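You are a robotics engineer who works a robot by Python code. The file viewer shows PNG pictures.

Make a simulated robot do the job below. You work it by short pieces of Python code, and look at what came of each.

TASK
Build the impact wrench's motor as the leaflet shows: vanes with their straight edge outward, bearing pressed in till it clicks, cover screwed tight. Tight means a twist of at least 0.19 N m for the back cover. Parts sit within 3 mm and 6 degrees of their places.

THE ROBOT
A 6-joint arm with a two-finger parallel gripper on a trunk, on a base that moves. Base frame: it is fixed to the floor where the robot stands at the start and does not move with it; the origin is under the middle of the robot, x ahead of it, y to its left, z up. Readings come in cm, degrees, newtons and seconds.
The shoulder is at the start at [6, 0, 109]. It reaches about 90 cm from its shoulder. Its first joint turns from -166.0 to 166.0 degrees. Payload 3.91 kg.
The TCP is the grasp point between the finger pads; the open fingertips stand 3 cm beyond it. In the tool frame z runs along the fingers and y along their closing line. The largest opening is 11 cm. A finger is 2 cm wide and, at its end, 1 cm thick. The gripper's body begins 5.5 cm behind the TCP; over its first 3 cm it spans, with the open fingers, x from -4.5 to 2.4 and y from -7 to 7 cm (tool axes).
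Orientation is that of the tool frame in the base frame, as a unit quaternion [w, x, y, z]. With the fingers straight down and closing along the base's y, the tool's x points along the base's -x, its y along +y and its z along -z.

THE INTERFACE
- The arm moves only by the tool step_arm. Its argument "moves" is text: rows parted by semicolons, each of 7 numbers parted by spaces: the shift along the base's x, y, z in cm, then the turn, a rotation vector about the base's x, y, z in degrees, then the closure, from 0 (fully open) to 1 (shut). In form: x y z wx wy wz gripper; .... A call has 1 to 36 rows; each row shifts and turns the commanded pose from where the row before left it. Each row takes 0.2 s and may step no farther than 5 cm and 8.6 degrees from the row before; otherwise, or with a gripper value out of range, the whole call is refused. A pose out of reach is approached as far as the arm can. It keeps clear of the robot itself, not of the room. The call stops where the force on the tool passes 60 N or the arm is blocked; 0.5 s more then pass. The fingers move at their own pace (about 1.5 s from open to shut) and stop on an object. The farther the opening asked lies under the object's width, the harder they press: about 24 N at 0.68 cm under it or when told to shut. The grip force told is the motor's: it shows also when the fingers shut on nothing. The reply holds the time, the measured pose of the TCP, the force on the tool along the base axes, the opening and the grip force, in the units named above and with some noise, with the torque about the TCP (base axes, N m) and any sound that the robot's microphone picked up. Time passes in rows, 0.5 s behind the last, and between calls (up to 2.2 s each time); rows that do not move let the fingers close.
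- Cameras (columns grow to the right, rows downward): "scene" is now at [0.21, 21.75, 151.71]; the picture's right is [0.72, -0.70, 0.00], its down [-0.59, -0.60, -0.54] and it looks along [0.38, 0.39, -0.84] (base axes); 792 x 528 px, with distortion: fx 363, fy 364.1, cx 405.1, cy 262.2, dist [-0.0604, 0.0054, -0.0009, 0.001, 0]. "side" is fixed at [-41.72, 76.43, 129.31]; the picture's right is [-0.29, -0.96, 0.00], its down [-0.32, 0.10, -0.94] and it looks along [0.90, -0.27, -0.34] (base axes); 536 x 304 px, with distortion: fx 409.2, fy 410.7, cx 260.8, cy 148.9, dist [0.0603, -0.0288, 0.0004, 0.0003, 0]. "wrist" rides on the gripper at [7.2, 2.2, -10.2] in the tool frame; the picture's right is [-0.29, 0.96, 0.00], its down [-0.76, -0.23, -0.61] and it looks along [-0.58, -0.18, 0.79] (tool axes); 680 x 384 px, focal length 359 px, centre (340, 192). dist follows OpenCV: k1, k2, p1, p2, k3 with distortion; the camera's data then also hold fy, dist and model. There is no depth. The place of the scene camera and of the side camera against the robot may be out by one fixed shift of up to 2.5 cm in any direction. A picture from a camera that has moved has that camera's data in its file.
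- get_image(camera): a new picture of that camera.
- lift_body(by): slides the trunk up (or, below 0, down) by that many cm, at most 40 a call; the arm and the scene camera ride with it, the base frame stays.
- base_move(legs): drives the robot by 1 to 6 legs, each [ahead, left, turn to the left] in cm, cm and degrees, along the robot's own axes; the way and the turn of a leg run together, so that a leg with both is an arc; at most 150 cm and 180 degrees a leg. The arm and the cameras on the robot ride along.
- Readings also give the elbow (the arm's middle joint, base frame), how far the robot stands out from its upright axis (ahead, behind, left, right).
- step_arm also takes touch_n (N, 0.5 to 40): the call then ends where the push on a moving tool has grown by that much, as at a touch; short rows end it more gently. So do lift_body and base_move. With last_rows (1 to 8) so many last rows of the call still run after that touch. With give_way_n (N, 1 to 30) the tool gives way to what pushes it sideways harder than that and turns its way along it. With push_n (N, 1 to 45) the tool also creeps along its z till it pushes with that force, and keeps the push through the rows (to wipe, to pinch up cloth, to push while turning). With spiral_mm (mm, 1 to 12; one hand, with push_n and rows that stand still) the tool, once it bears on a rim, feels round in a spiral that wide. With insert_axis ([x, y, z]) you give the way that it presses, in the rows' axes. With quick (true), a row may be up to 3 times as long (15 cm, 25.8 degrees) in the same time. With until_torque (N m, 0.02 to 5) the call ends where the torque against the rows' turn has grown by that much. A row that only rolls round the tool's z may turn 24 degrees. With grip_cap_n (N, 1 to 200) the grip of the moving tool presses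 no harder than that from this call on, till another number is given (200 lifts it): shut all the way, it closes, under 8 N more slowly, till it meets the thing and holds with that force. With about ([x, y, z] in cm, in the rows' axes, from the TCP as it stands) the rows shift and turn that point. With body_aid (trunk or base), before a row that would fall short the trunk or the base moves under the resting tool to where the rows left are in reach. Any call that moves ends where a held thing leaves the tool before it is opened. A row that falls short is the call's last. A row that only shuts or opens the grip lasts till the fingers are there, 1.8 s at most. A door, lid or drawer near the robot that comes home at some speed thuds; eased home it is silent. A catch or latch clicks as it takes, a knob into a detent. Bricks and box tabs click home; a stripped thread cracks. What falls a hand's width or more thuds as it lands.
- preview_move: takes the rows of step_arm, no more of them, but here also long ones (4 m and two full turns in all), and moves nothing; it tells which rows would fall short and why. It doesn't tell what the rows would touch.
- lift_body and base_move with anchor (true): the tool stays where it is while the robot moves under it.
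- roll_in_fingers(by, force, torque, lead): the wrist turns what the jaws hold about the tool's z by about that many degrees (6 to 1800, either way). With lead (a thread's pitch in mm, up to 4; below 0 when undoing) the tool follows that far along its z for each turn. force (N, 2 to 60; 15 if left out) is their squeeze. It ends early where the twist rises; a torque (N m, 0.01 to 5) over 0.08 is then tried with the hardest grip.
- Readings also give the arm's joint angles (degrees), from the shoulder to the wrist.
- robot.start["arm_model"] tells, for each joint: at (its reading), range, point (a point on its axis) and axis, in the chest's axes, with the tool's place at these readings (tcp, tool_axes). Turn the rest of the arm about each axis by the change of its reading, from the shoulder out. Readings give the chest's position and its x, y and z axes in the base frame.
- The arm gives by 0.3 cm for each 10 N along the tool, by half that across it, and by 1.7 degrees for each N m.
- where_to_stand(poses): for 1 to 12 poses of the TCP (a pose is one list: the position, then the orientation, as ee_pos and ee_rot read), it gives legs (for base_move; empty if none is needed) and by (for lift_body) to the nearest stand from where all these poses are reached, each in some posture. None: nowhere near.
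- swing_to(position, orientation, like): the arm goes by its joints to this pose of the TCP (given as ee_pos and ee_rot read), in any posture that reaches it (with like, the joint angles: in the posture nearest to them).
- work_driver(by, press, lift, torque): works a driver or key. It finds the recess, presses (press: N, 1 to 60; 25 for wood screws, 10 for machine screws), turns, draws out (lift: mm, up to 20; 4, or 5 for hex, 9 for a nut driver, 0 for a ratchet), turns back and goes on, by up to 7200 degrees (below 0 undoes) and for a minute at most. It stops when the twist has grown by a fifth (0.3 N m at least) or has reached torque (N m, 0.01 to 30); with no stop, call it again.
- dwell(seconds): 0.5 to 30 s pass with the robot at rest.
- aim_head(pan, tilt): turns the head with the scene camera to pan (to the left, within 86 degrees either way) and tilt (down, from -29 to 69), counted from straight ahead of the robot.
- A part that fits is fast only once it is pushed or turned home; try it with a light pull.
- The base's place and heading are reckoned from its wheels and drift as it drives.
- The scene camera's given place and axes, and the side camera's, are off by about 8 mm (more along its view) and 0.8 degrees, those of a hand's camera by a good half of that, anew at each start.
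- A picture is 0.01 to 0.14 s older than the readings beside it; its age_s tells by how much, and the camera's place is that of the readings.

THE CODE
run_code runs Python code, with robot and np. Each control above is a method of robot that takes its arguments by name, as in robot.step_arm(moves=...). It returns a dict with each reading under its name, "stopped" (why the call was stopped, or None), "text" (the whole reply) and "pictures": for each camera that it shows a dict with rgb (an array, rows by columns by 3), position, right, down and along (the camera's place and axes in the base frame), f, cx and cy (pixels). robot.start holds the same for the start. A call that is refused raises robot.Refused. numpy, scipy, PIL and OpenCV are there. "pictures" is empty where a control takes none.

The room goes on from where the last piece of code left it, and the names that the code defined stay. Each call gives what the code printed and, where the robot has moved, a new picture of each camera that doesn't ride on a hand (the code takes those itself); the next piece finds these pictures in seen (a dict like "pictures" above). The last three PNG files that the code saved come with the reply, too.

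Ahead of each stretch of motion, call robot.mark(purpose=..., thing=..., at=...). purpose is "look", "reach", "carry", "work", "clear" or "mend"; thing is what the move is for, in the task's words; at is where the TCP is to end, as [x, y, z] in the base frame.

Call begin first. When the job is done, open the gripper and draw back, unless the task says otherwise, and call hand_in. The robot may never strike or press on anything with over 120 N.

Request:
begin()

```text
The code runs in /workdir/runs/start0.
time: 0.0
ee_pos: [35.03, 6.91, 121.85]
ee_rot: [0.001, 0.0, 1.0, 0.0]
contact_force: [0.6, -0.2, -0.3]
wrist_torque: [0.03, -0.03, -0.02]
opening: 10.97
gripper_force: 0.0
joint angles: [-13.1, -1.3, 0.0, 91.1, 0.0, 90.2, 13.1]
elbow: [2.34, -0.85, 145.3]
trunk travel left (down, up): [-53.0, 6.0]
robot x, y, heading: [0.26, 0.14, 0.1]
stands out: [39.7, 29.6, 29.6, 29.6]
chest position: [-0.0, 0.12, 109.0]
chest axes: [[1.0, 0.0, -0.0001], [0.0, 1.0, -0.0006], [0.0001, 0.0006, 1.0]]
head pan, tilt: [45.8, 57.2]
at 0 s; pictures: scene, side
```

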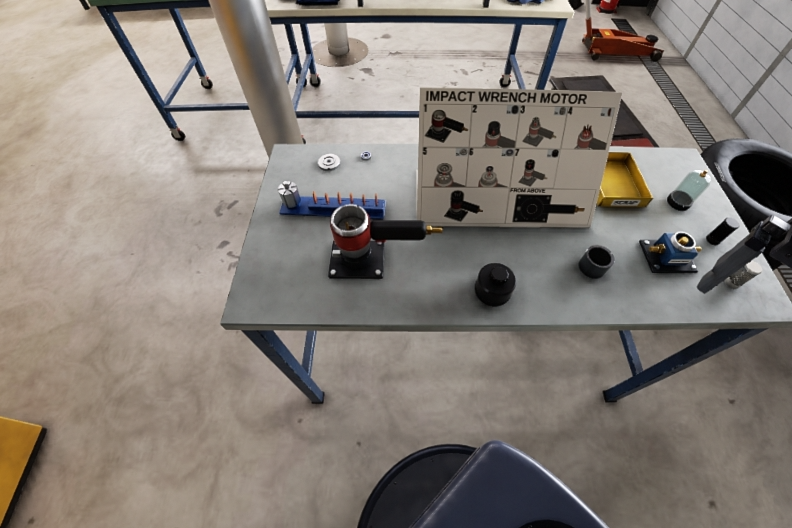

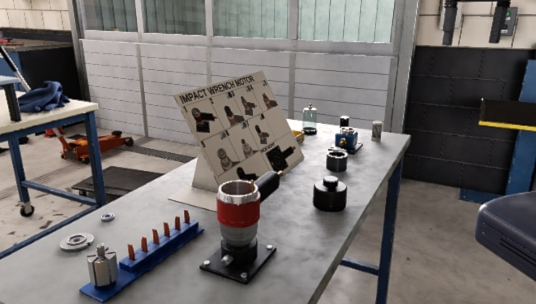

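```python
import numpy as np, cv2, json
from PIL import Image
print(robot.start.keys())
for k,v in robot.start.items():
    if k!='pictures': print(k, v)
for k,v in robot.start['pictures'].items():
    print(k,{a:b for a,b in v.items() if a!='rgb'})
def crop(img,x0,y0,x1,y1,s,name):
    im=Image.fromarray(img[y0:y1,x0:x1]).resize(((x1-x0)*s,(y1-y0)*s),Image.BICUBIC); im.save(name)
sc=robot.start['pictures']['scene']['rgb']
crop(sc,405,80,630,235,6,'a.png')
crop(sc,265,140,455,290,7,'b.png')
crop(robot.start['pictures']['side']['rgb'],40,60,400,304,4,'c.png')
```

```text
dict_keys(['stopped', 'text', 'time', 'ee_pos', 'ee_rot', 'contact_force', 'wrist_torque', 'opening', 'gripper_force', 'joint angles', 'elbow', 'trunk travel left (down, up)', 'robot x, y, heading', 'stands out', 'chest position', 'chest axes', 'head pan, tilt', 'pictures', 'arm_model'])
stopped None
text time: 0.0
ee_pos: [35.03, 6.91, 121.85]
ee_rot: [0.001, 0.0, 1.0, 0.0]
contact_force: [0.6, -0.2, -0.3]
wrist_torque: [0.03, -0.03, -0.02]
opening: 10.97
gripper_force: 0.0
joint angles: [-13.1, -1.3, 0.0, 91.1, 0.0, 90.2, 13.1]
elbow: [2.34, -0.85, 145.3]
trunk travel left (down, up): [-53.0, 6.0]
robot x, y, heading: [0.26, 0.14, 0.1]
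stands out: [39.7, 29.6, 29.6, 29.6]
chest position: [-0.0, 0.12, 109.0]
chest axes: [[1.0, 0.0, -0.0001], [0.0, 1.0, -0.0006], [0.0001, 0.0006, 1.0]]
head pan, tilt: [45.8, 57.2]
time 0.0
ee_pos [35.03, 6.91, 121.85]
ee_rot [0.001, 0.0, 1.0, 0.0]
contact_force [0.6, -0.2, -0.3]
wrist_torque [0.03, -0.03, -0.02]
opening 10.97
gripper_force 0.0
joint angles [-13.1, -1.3, 0.0, 91.1, 0.0, 90.2, 13.1]
elbow [2.34, -0.85, 145.3]
trunk travel left (down, up) [-53.0, 6.0]
robot x, y, heading [0.26, 0.14, 0.1]
stands out [39.7, 29.6, 29.6, 29.6]
chest position [-0.0, 0.12, 109.0]
chest axes [[1.0, 0.0, -0.0001], [0.0, 1.0, -0.0006], [0.0001, 0.0006, 1.0]]
head pan, tilt [45.8, 57.2]
arm_model {'at': [-13.06, -1.27, 0.0, 91.07, 0.0, 90.2, 13.06], 'range': [[-164.0, 164.0], [-84.0, 118.0], [0.0, 0.0], [2.0, 152.0], [-164.0, 164.0], [-115.0, 115.0], [-172.0, 172.0]], 'point': [[5.99, -0.05, -16.55], [5.99, -0.06, 0.02], [5.75, -0.12, 10.93], [2.28, -0.94, 36.34], [12.77, 1.49, 33.38], [35.02, 6.66, 33.46], [35.02, 6.66, 26.46]], 'axis': [[0.0001, 0.0006, -1.0], [-0.226, 0.9741, 0.0005], [0.0, 0.0, 0.0], [-0.226, 0.9741, 0.0005], [0.9741, 0.226, 0.0036], [-0.226, 0.9741, 0.0005], [0.0001, 0.0005, -1.0]], 'slides': [False, False, False, False, False, False, False], 'tcp': [35.02, 6.67, 12.96], 'tool_axes': [[-1.0, 0.0, -0.0001], [0.0, 1.0, 0.0005], [0.0001, 0.0005, -1.0]]}
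scene {'position': array([  0.21,  21.75, 151.71]), 'right': array([ 7.170e-01, -6.971e-01,  3.000e-04]), 'down': array([-0.5862, -0.6032, -0.5408]), 'along': array([ 0.3772,  0.3876, -0.8411]), 'f': 363.0, 'cx': 405.1, 'cy': 262.2, 'fy': 364.1, 'dist': array([-0.0604,  0.0054, -0.0009,  0.001 ,  0.    ]), 'model': 'radial', 'age_s': 0.046}
wrist {'position': array([ 27.79,   8.95, 132.16]), 'right': array([ 2.922e-01,  9.564e-01, -3.000e-04]), 'down': array([ 0.7594, -0.2318,  0.6078]), 'along': array([ 0.5812, -0.1779, -0.794 ]), 'f': 359.4, 'cx': 340.0, 'cy': 192.0, 'age_s': 0.035}
side {'position': array([-41.72,  76.43, 129.31]), 'right': array([-0.2852, -0.9585,  0.    ]), 'down': array([-0.3239,  0.0964, -0.9412]), 'along': array([ 0.9021, -0.2684, -0.3379]), 'f': 409.2, 'cx': 260.8, 'cy': 148.9, 'fy': 410.7, 'dist': array([ 0.0603, -0.0288,  0.0004,  0.0003,  0.    ]), 'model': 'radial', 'age_s': 0.05}
at 0 s; pictures: a.png, b.png, c.png
```

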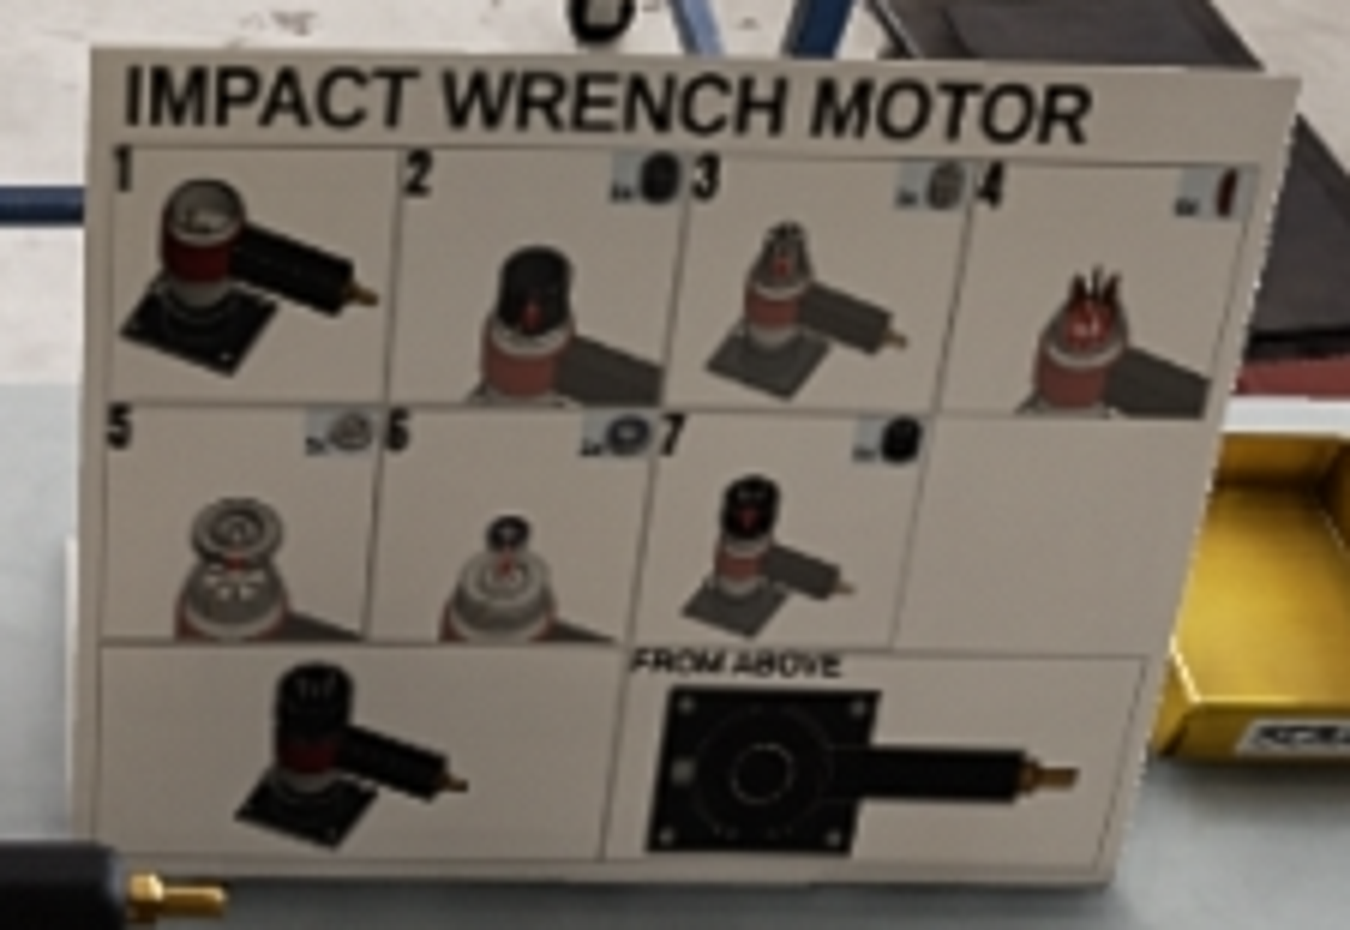

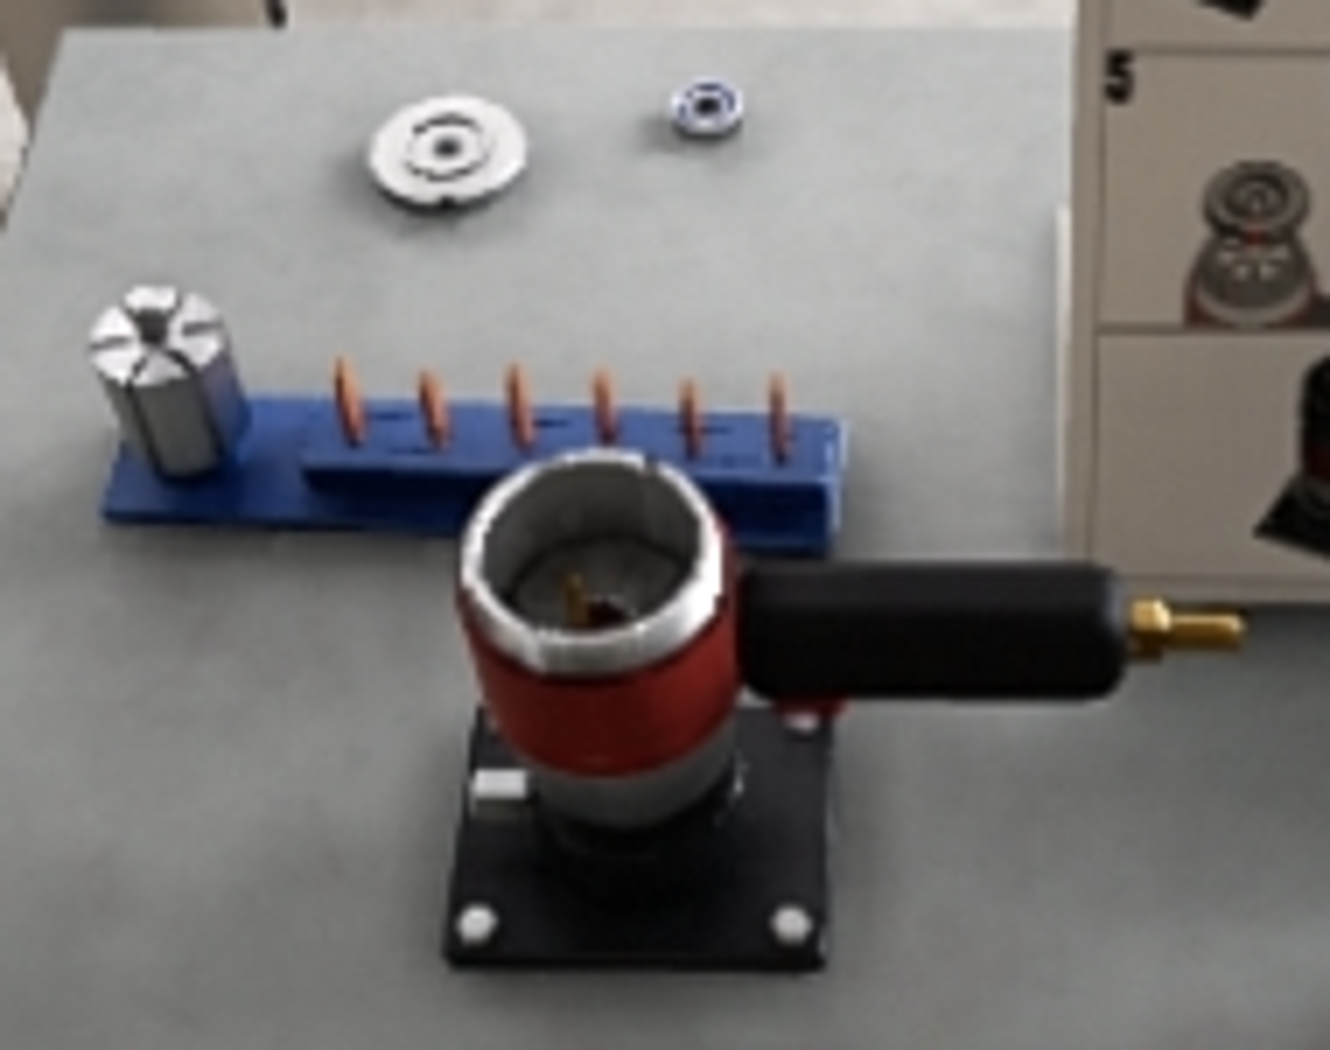

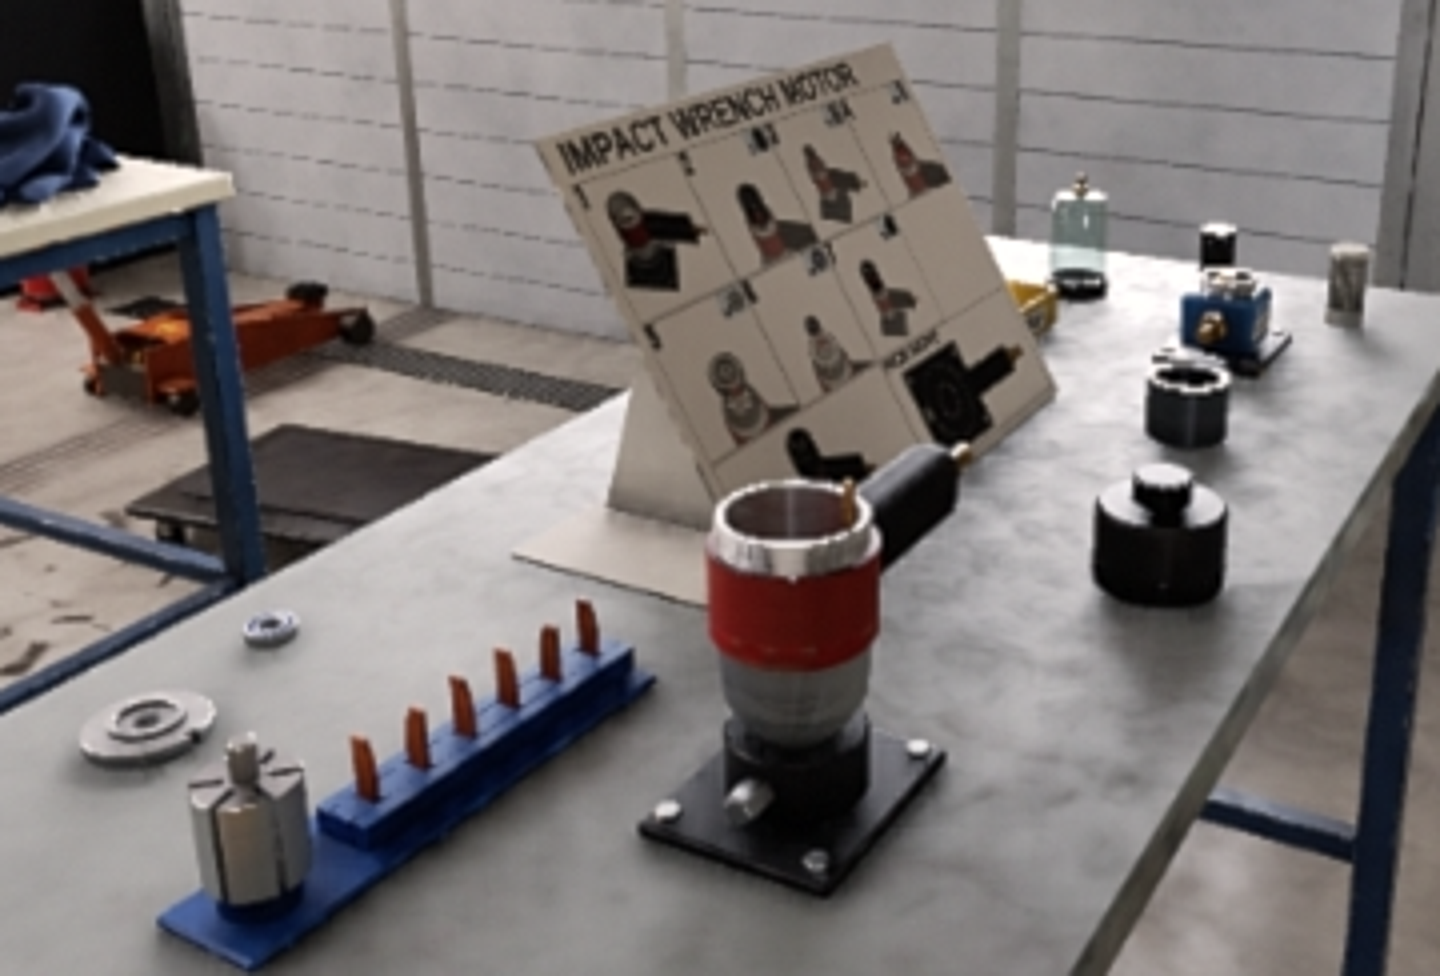

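```python
def avg(cam,n=8):
    ims=[];
    for i in range(n):
        r=robot.get_image(camera=cam); p=r['pictures'][cam]; ims.append(p['rgb'].astype(np.float32))
    p=dict(p); p['rgb']=np.clip(np.mean(ims,0)+.5,0,255).astype(np.uint8); p['f32']=np.mean(ims,0); return p
S0=avg('scene'); D0=avg('side'); W0=avg('wrist',4)
print(robot.get_image(camera='wrist')['text'])
def crop(img,x0,y0,x1,y1,s,name,gamma=1.0):
    a=img[y0:y1,x0:x1].astype(np.float32)
    a=(255*(np.clip(a,0,255)/255)**gamma)
    a=cv2.resize(a,None,fx=s,fy=s,interpolation=cv2.INTER_CUBIC)
    Image.fromarray(np.clip(a,0,255).astype(np.uint8)).save(name)
crop(W0['f32'],0,0,680,384,2,'a.png')
crop(S0['f32'],460,200,792,320,4,'b.png',0.6)
crop(D0['f32'],290,90,400,220,9,'c.png',0.6)
```

```text
taken
at 0 s; pictures: a.png, b.png, c.png
```

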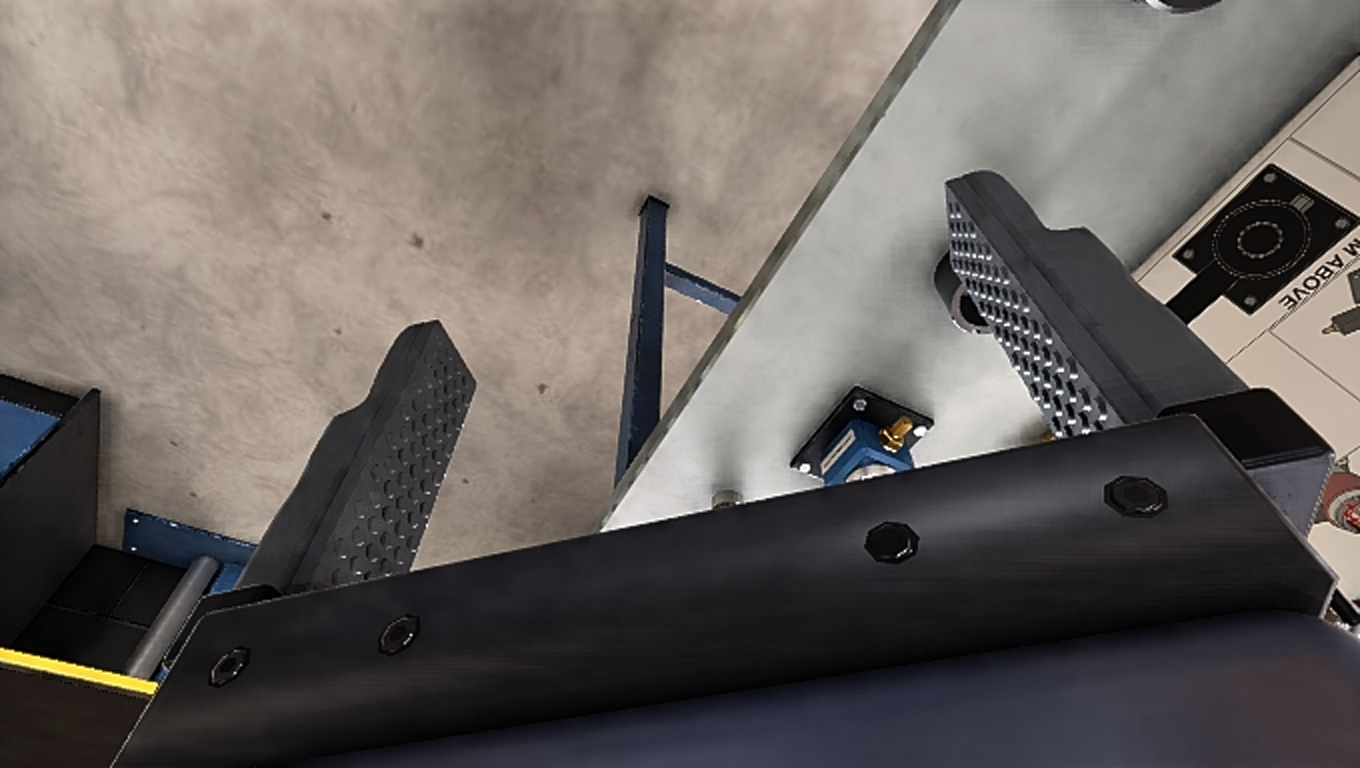

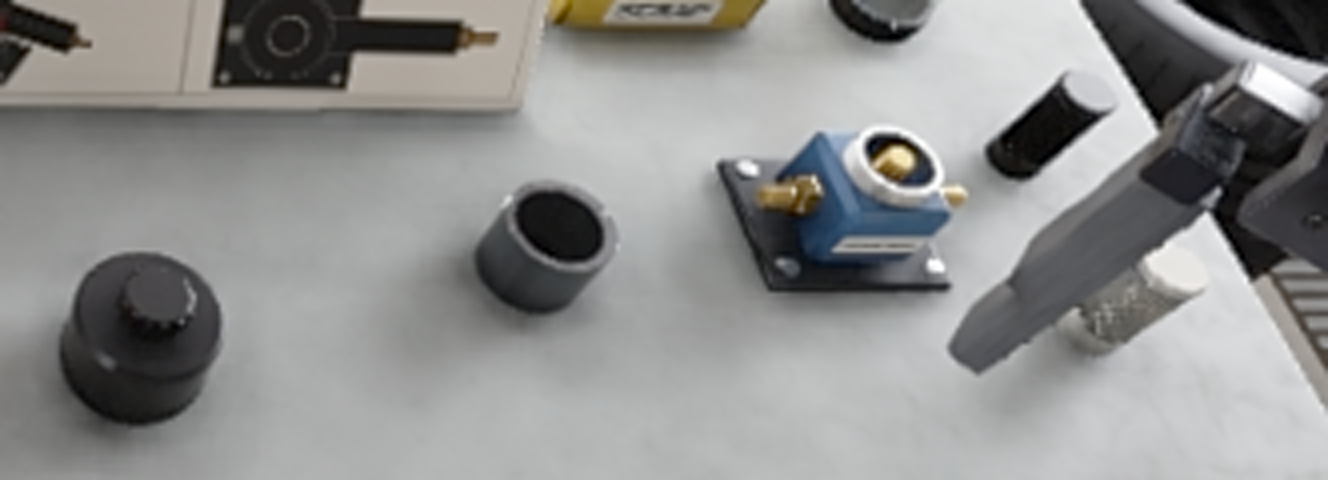

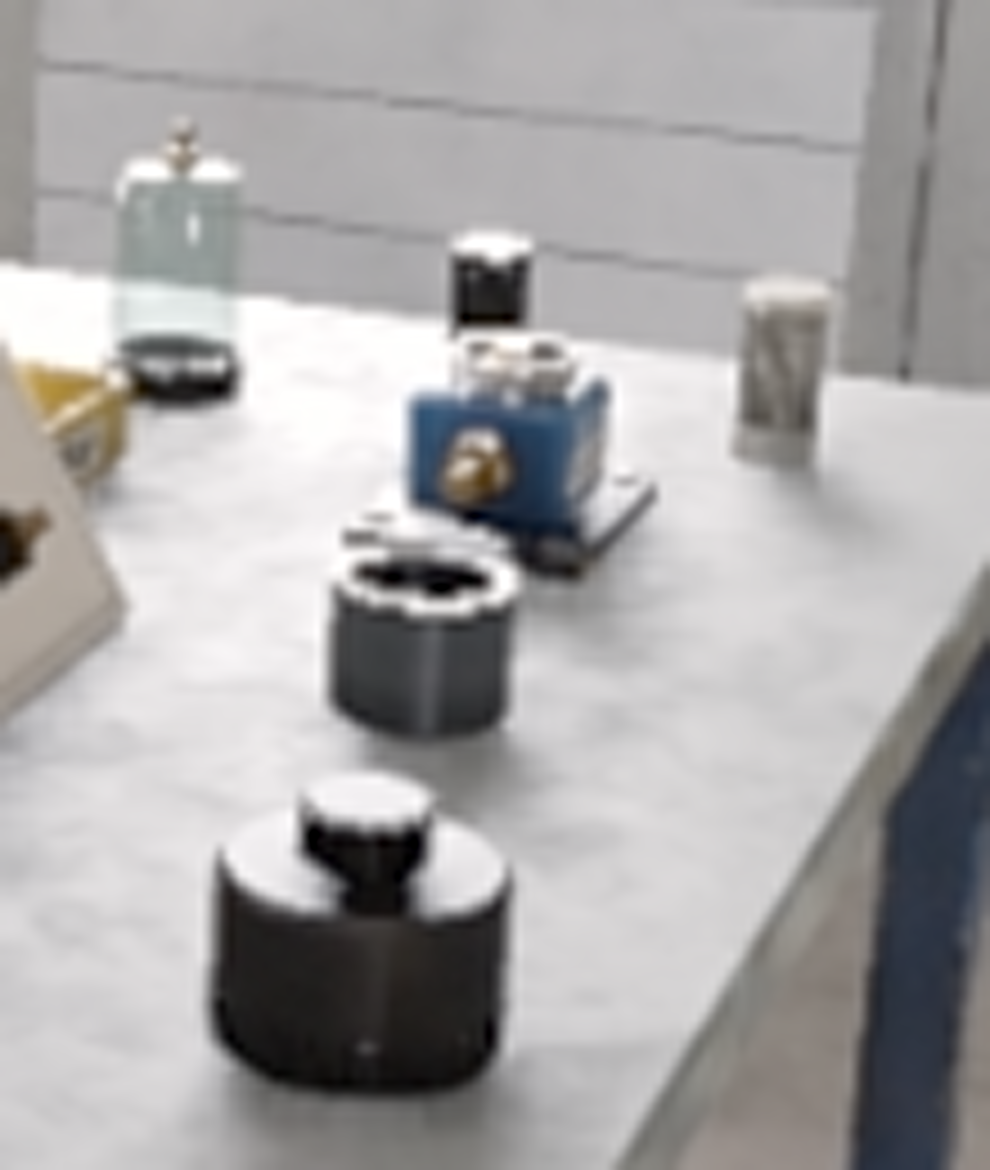

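```python
from scipy.spatial.transform import Rotation as Rot
from scipy.optimize import least_squares
np.set_printoptions(precision=3,suppress=True,linewidth=160)
def Kmat(p): return np.array([[p['f'],0,p['cx']],[0,p.get('fy',p['f']),p['cy']],[0,0,1.]])
def Rc(p):
    M=np.array([p['right'],p['down'],p['along']],float); U,_,V=np.linalg.svd(M); return U@V
def ray(p,u,v):
    d=np.array(p.get('dist',np.zeros(5)),float)
    xy=cv2.undistortPoints(np.array([[[u,v]]],float),Kmat(p),d)[0,0]
    r=Rc(p).T@np.array([xy[0],xy[1],1.]); return r/np.linalg.norm(r)
def proj(p,P):
    P=np.atleast_2d(np.array(P,float)); c=(P-np.array(p['position']))@Rc(p).T
    d=np.array(p.get('dist',np.zeros(5)),float)
    x=c[:,0]/c[:,2]; y=c[:,1]/c[:,2]; r2=x*x+y*y
    k=1+d[0]*r2+d[1]*r2**2+d[4]*r2**3
    xd=x*k+2*d[2]*x*y+d[3]*(r2+2*x*x); yd=y*k+d[2]*(r2+2*y*y)+2*d[3]*x*y
    return np.stack([p['f']*xd+p['cx'],p.get('fy',p['f'])*yd+p['cy']],1)
def onz(p,u,v,z):
    r=ray(p,u,v); o=np.array(p['position']); return o+r*(z-o[2])/r[2]
def tri(obs):
    A=np.zeros((3,3)); b=np.zeros(3)
    for p,u,v in obs:
        r=ray(p,u,v); M=np.eye(3)-np.outer(r,r); A+=M; b+=M@np.array(p['position'])
    X=np.linalg.solve(A,b)
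    return X,[float(np.linalg.norm(np.cross(X-np.array(p['position']),ray(p,u,v)))) for p,u,v in obs]
def cs(x,y): return (265+(x+.5)/7-.5,140+(y+.5)/7-.5)
def cd(x,y): return (40+(x+.5)/4-.5,60+(y+.5)/4-.5)
pairs={'boltFL':((477,922),(817,859)),'boltFR':((791,922),(918,747)),'housing':((594,552),(797,512)),'plate':((447,147),(146,718)),'bearing':((707,104),(270,626)),'rotor_top':((151,300),(243,740)),'vane1':((343,360),(360,738)),'vane6':((778,376),(585,602)),'nipple':((1240,630),(962,452)),'rackFL':((105,520),(247,968))}
for k,(a,b) in pairs.items():
    print(k,*tri([(S0,*cs(*a)),(D0,*cd(*b))]))
print('cover knob',*tri([(S0,460+158/4,200+292/4),(D0,290+367/9,90+800/9)]))
print('cyl top',*tri([(S0,460+559/4,200+225/4),(D0,290+425/9,90+580/9)]))
```

```text
boltFL [17.42  62.054 84.198] [0.13574703844718602, 0.1357470384471844]
boltFR [24.411 55.185 84.243] [0.16528257000484678, 0.16528257000484115]
housing [23.622 61.107 97.882] [0.0034153180688783146, 0.0034153180688646007]
plate [38.659 91.429 83.786] [0.10565427841012968, 0.10565427841011446]
bearing [47.574 86.176 83.534] [0.05728517617366839, 0.05728517617368079]
rotor_top [22.904 85.045 91.029] [0.06255599311867999, 0.06255599311870395]
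vane1 [27.067 80.883 87.926] [0.13686346684787787, 0.13686346684789466]
vane6 [37.143 69.697 87.951] [0.24802485297257773, 0.24802485297260424]
nipple [36.699 48.716 94.01 ] [0.07270308406105025, 0.07270308406106492]
rackFL [18.639 85.481 83.03 ] [0.1338538714229207, 0.13385387142293728]
cover knob [39.483 35.109 89.754] [0.2769381338762388, 0.27693813387624255]
cyl top [60.142 22.936 87.243] [0.28090523498855724, 0.2809052349885638]
at 0 s; pictures: none, as the robot has not moved
```

```python
e1=onz(S0,221,322,83); e2=onz(S0,790,321,83); e3=onz(S0,275,144,83)
print(e1,e2,e3)
U=(e2-e1); U/=np.linalg.norm(U); V=np.array([-U[1],U[0],0]); print(U,V,np.degrees(np.arctan2(V[1],V[0])))
def uv(P): return np.array([P@U,P@V,P[2]])
print('edge',uv(e1),uv(e2),uv(e3))
for n,(a,b) in {'legFL':(316,402),'legFR':(611,400)}.items(): print(n,uv(onz(S0,a,b,0)))
for z in (85,88,92): print(z,[onz(S0,a,b,z) for a,b in [(495,441),(412,527),(607,527)]])
for z in (0,25,30,35): print(z,[onz(S0,a,b,z) for a,b in [(358,527),(400,460),(450,444)]])
for n,(a,b) in {'leafTL':((420,88),(40+535/4,60+140/4)),'leafTR':((621,93),(40+890/4,60+42/4)),'leafBR':((590,227),(40+1056/4,60+395/4))}.items():
    X,e=tri([(S0,*a),(D0,*b)]); print(n,X,uv(X),e)
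crop(D0['f32'],400,130,536,304,5,'a.png',0.6)
crop(S0['f32'],340,420,640,528,4,'b.png',0.6)
q=[0,0,1,0]
def qdown(yaw):
    R=Rot.from_euler('z',yaw,degrees=True)*Rot.from_quat([0,1,0,0]); x,y,z,w=R.as_quat(); return [w,x,y,z]
poses=[[60.1,22.9,87]+qdown(45),[39.5,35.1,89]+qdown(45),[23.6,61.1,101]+qdown(45),[23.6,61.1,115]+qdown(45),[22.9,85,90]+qdown(45),[38.7,91.4,86]+qdown(45),[47.6,86.2,86]+qdown(45),[47.6,86.2,100]+qdown(45)]
print(robot.where_to_stand(poses=poses))
```

```text
[-6.563 69.448 83.   ] [ 80.286 -15.737  83.   ] [ 32.248 108.751  83.   ]
[ 0.714 -0.7    0.   ] [0.7   0.714 0.   ] 45.55423541225052
edge [-53.315  44.984  83.   ] [68.337 44.984 83.   ] [-53.129 100.22   83.   ]
legFL [-51.099  46.261   0.   ]
legFR [68.926 46.764  0.   ]
85 [array([16.071, 16.337, 85.   ]), array([-2.5 , 17.47, 85.  ]), array([18.632, -3.943, 85.   ])]
88 [array([15.358, 16.581, 88.   ]), array([-2.378, 17.663, 88.   ]), array([17.803, -2.788, 88.   ])]
92 [array([14.407, 16.905, 92.   ]), array([-2.216, 17.919, 92.   ]), array([16.699, -1.247, 92.   ])]
0 [array([-19.453,  24.996,   0.   ]), array([ 5.779, 30.203,  0.   ]), array([23.232, 20.881,  0.   ])]
25 [array([-16.213,  24.461,  25.   ]), array([ 4.861, 28.81 , 25.   ]), array([19.439, 21.024, 25.   ])]
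30 [array([-15.565,  24.354,  30.   ]), array([ 4.677, 28.531, 30.   ]), array([18.68 , 21.053, 30.   ])]
35 [array([-14.917,  24.247,  35.   ]), array([ 4.494, 28.253, 35.   ]), array([17.921, 21.081, 35.   ])]
leafTL [ 50.603  69.254 109.529] [-12.368  84.876 109.529] [0.0550731970729521, 0.0550731970729882]
leafTR [ 79.988  39.756 109.37 ] [ 29.266  84.392 109.37 ] [0.13349872653970574, 0.13349872653971223]
leafBR [70.259 29.096 82.838] [29.785 69.97  82.838] [0.28997049368999034, 0.28997049368998035]
{'stopped': None, 'text': 'legs: [[15.0, 37.5, 0.0], [0.0, 0.0, 15.0]]\nby: -20.0', 'legs': [[15.0, 37.5, 0.0], [0.0, 0.0, 15.0]], 'by': -20.0, 'pictures': {}}
at 0 s; pictures: scene, side, a.png, b.png
```

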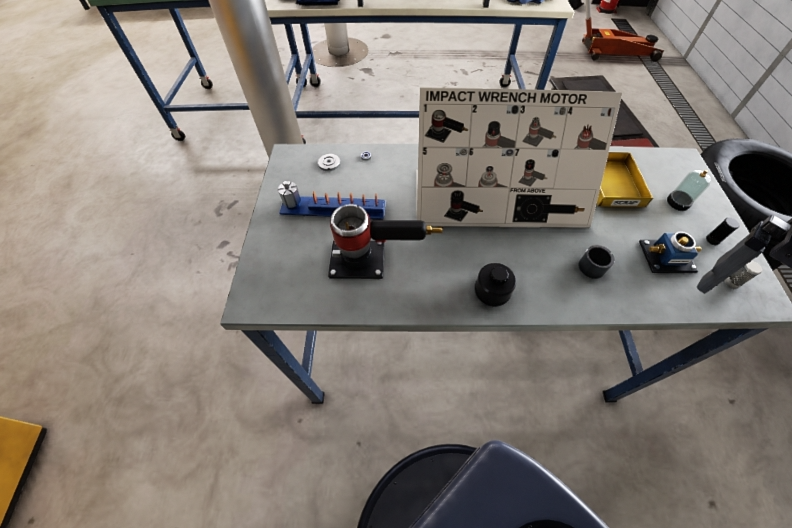

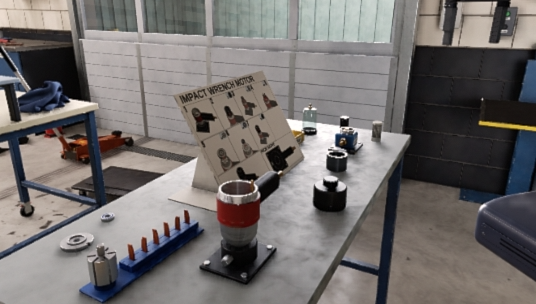

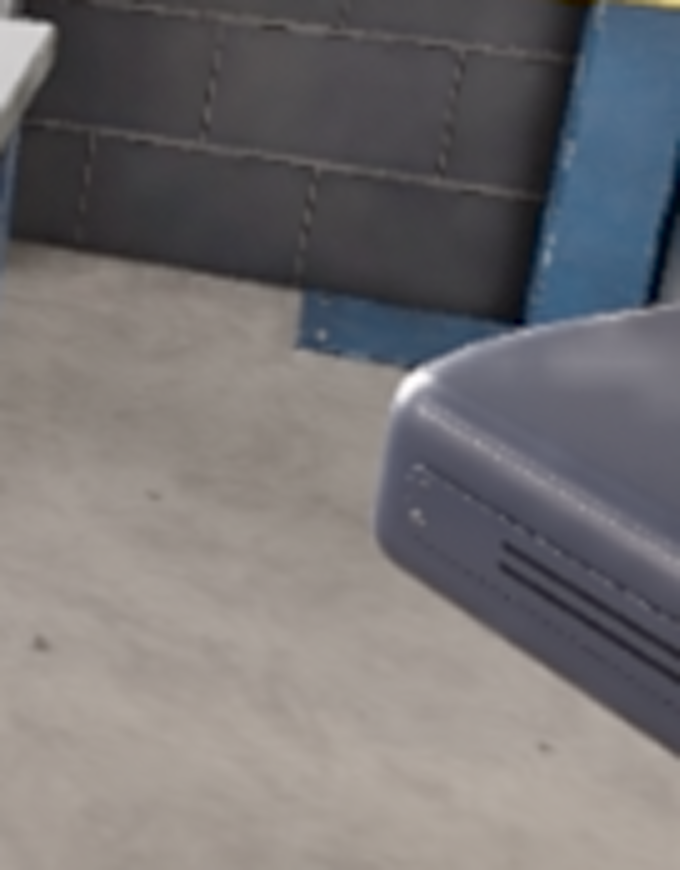

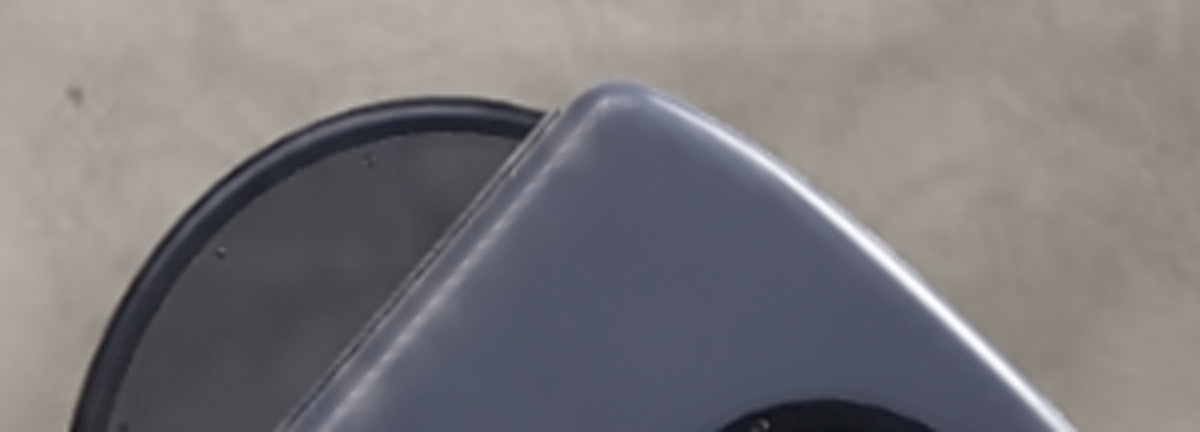

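```python
tgt=U*(-17)+V*23.5
d=tgt[:2]-np.array([0.26,0.14]); th=np.radians(45.45)
c,s=np.cos(th/2),np.sin(th/2)
al=np.array([[c,s],[-s,c]])@d/(np.sin(th/2)/(th/2))
print(tgt,al,'if straight: v=',al@V[:2])
robot.mark(purpose='reach',thing='cylinder and the other motor parts on the bench',at=list(tgt[:2]+V[:2]*34.8-U[:2]*6.8)+[121.85])
r=robot.base_move(legs=[[float(al[0]),float(al[1]),45.45]])
print(r['text'])
W1=avg('wrist',4)
crop(W1['f32'],0,0,680,384,2,'a.png')
```

```text
[ 4.319 28.681  0.   ] [15.164 25.419] if straight: v= 28.76491876443646
time: 2.5
ee_pos: [24.79, 57.34, 122.01]
ee_rot: [0.001, -0.382, 0.924, 0.0]
contact_force: [-0.9, 0.3, -0.8]
wrist_torque: [-0.01, 0.02, 0.0]
opening: 10.97
gripper_force: 0.0
joint angles: [-13.1, -1.3, 0.0, 91.1, -0.1, 90.2, 13.1]
elbow: [6.83, 29.2, 145.53]
trunk travel left (down, up): [-53.0, 6.0]
robot x, y, heading: [4.93, 27.81, 45.1]
stands out: [39.6, 29.6, 29.6, 29.6]
chest position: [4.91, 27.82, 109.07]
chest axes: [[0.7063, 0.7079, 0.0], [-0.7079, 0.7063, -0.0002], [-0.0002, 0.0001, 1.0]]
head pan, tilt: [45.8, 57.2]
at 3 s; pictures: scene, side, a.png
```

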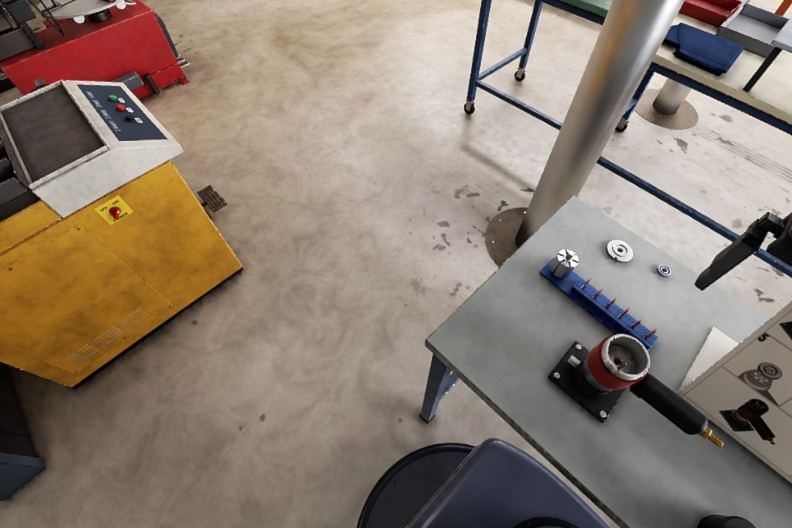

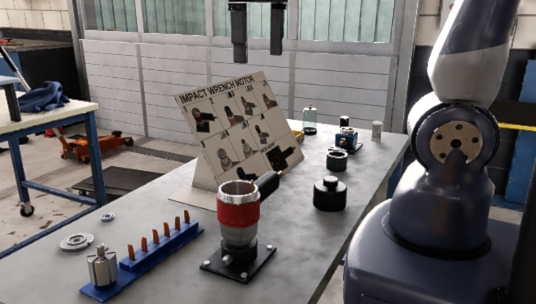

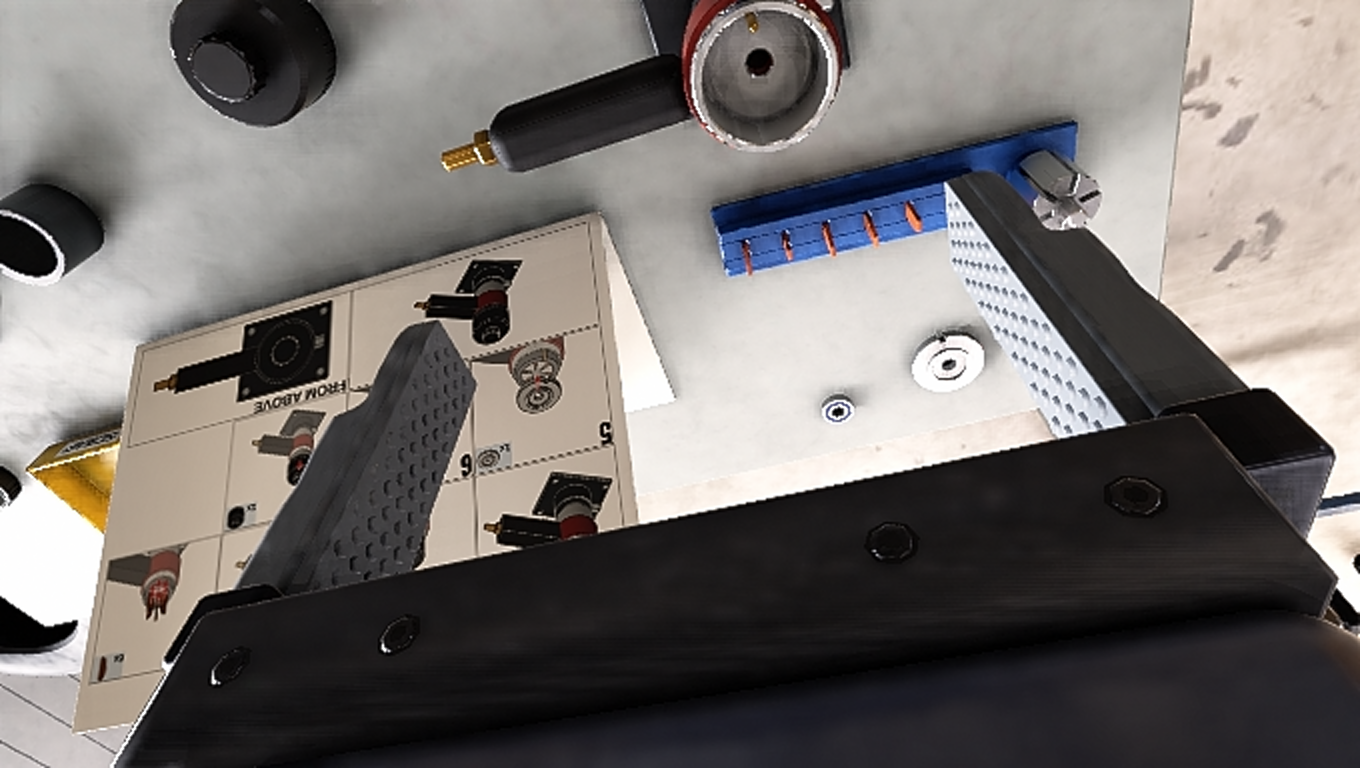

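```python
S1=avg('scene',4); D1=avg('side',4)
robot.mark(purpose='look',thing='housing and motor parts',at=[24.79,57.34,122.0])
r=robot.aim_head(pan=-25,tilt=57)
R1=r
S2=avg('scene',8)
crop(W1['f32'],330,0,440,85,10,'a.png',0.8)
crop(S2['f32'],150,100,450,330,4,'b.png',0.8)
print({a:b for a,b in S2.items() if a not in('rgb','f32')}); print(r['text'])
```

```text
{'position': array([ -1.85,  37.53, 151.74]), 'right': array([ 0.344, -0.939,  0.001]), 'down': array([-0.788, -0.288, -0.544]), 'along': array([ 0.511,  0.187, -0.839]), 'f': 363.0, 'cx': 405.1, 'cy': 262.2, 'fy': 364.1, 'dist': array([-0.06 ,  0.005, -0.001,  0.001,  0.   ]), 'model': 'radial', 'age_s': 0.046}
time: 4.3
ee_pos: [24.78, 57.38, 121.99]
ee_rot: [0.001, -0.382, 0.924, 0.0]
contact_force: [-0.5, 0.2, -0.3]
wrist_torque: [0.03, 0.01, -0.04]
opening: 10.97
gripper_force: 0.0
joint angles: [-13.1, -1.3, 0.0, 91.1, 0.0, 90.2, 13.1]
elbow: [7.29, 28.95, 145.26]
trunk travel left (down, up): [-53.0, 6.0]
robot x, y, heading: [4.94, 27.81, 45.0]
stands out: [39.7, 29.6, 29.6, 29.6]
chest position: [4.9, 27.84, 109.07]
chest axes: [[0.7067, 0.7075, -0.0001], [-0.7075, 0.7067, -0.0005], [-0.0003, 0.0004, 1.0]]
head pan, tilt: [-24.9, 57.0]
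at 4 s; pictures: scene, side, a.png, b.png
```

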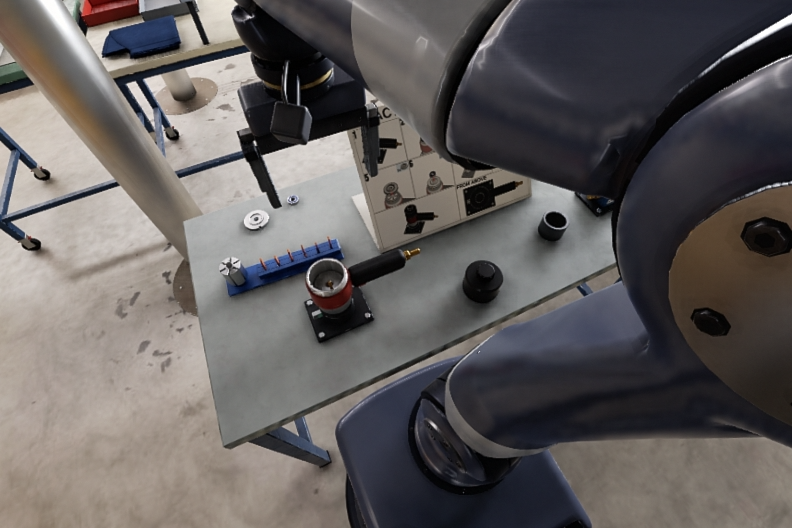

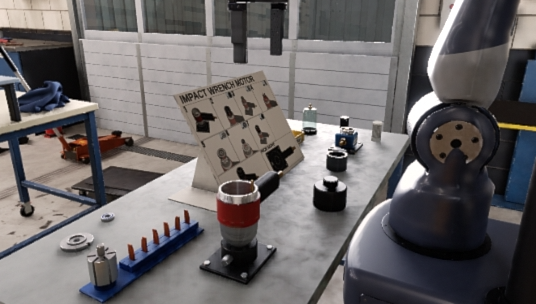

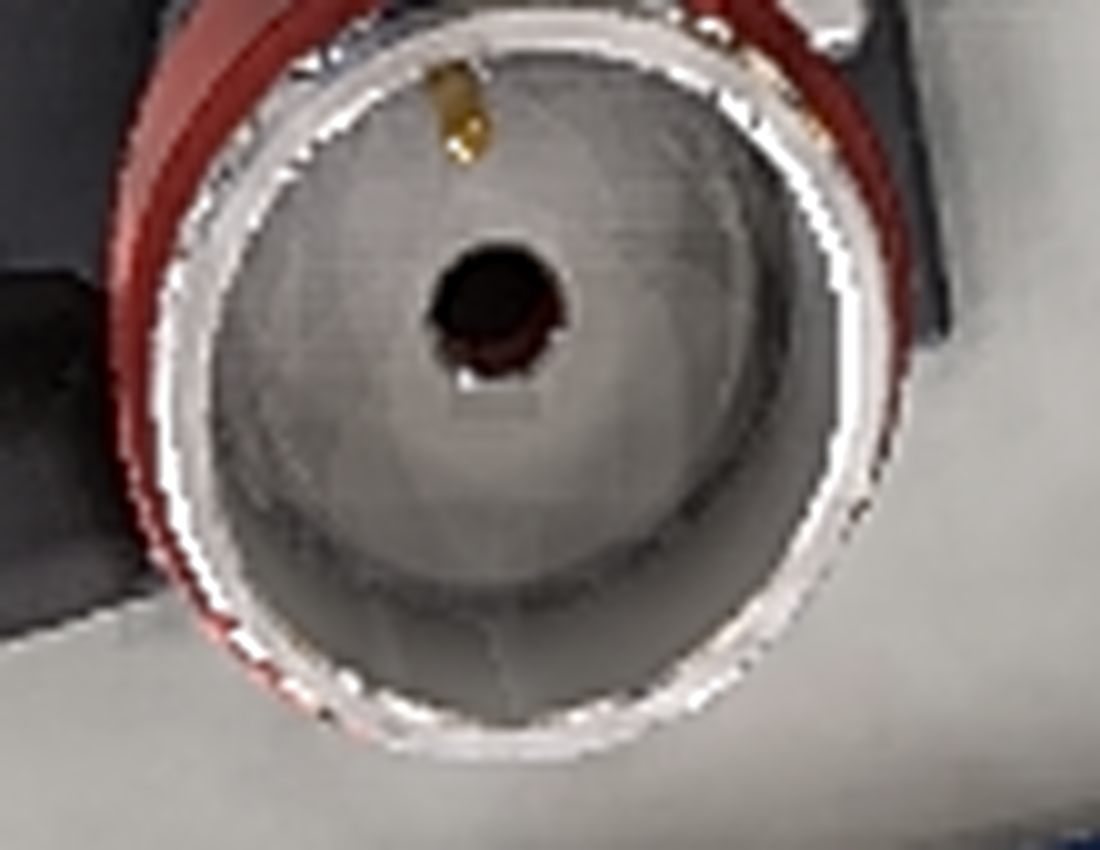

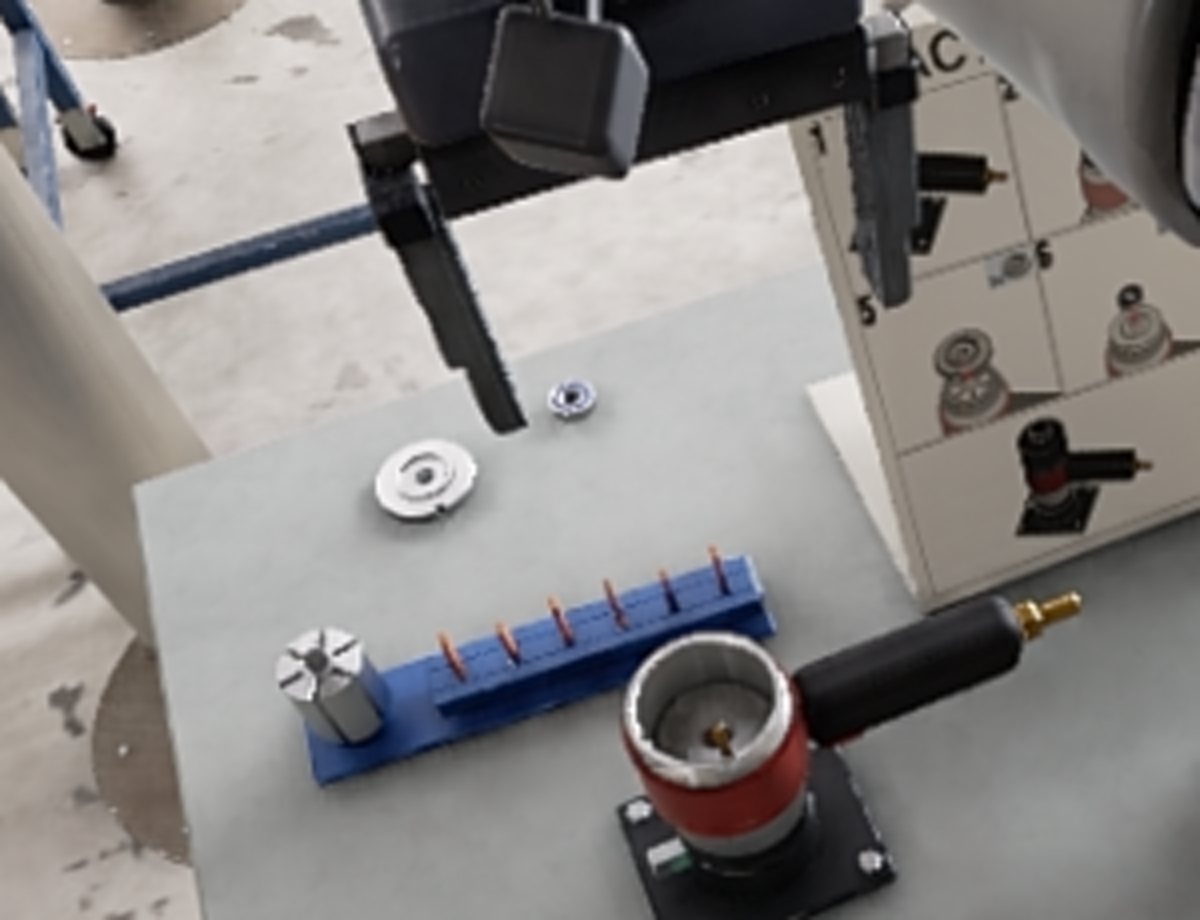

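```python
crop(W1['f32'],0,80,70,150,12,'a.png',0.55)
crop(S2['f32'],528,200,578,250,16,'b.png',0.55)
a=W1['f32'][100:372,30:330][::-1,::-1]
crop(a,0,0,300,272,4,'c.png',0.8)
```

```text
at 4 s; pictures: a.png, b.png, c.png
```

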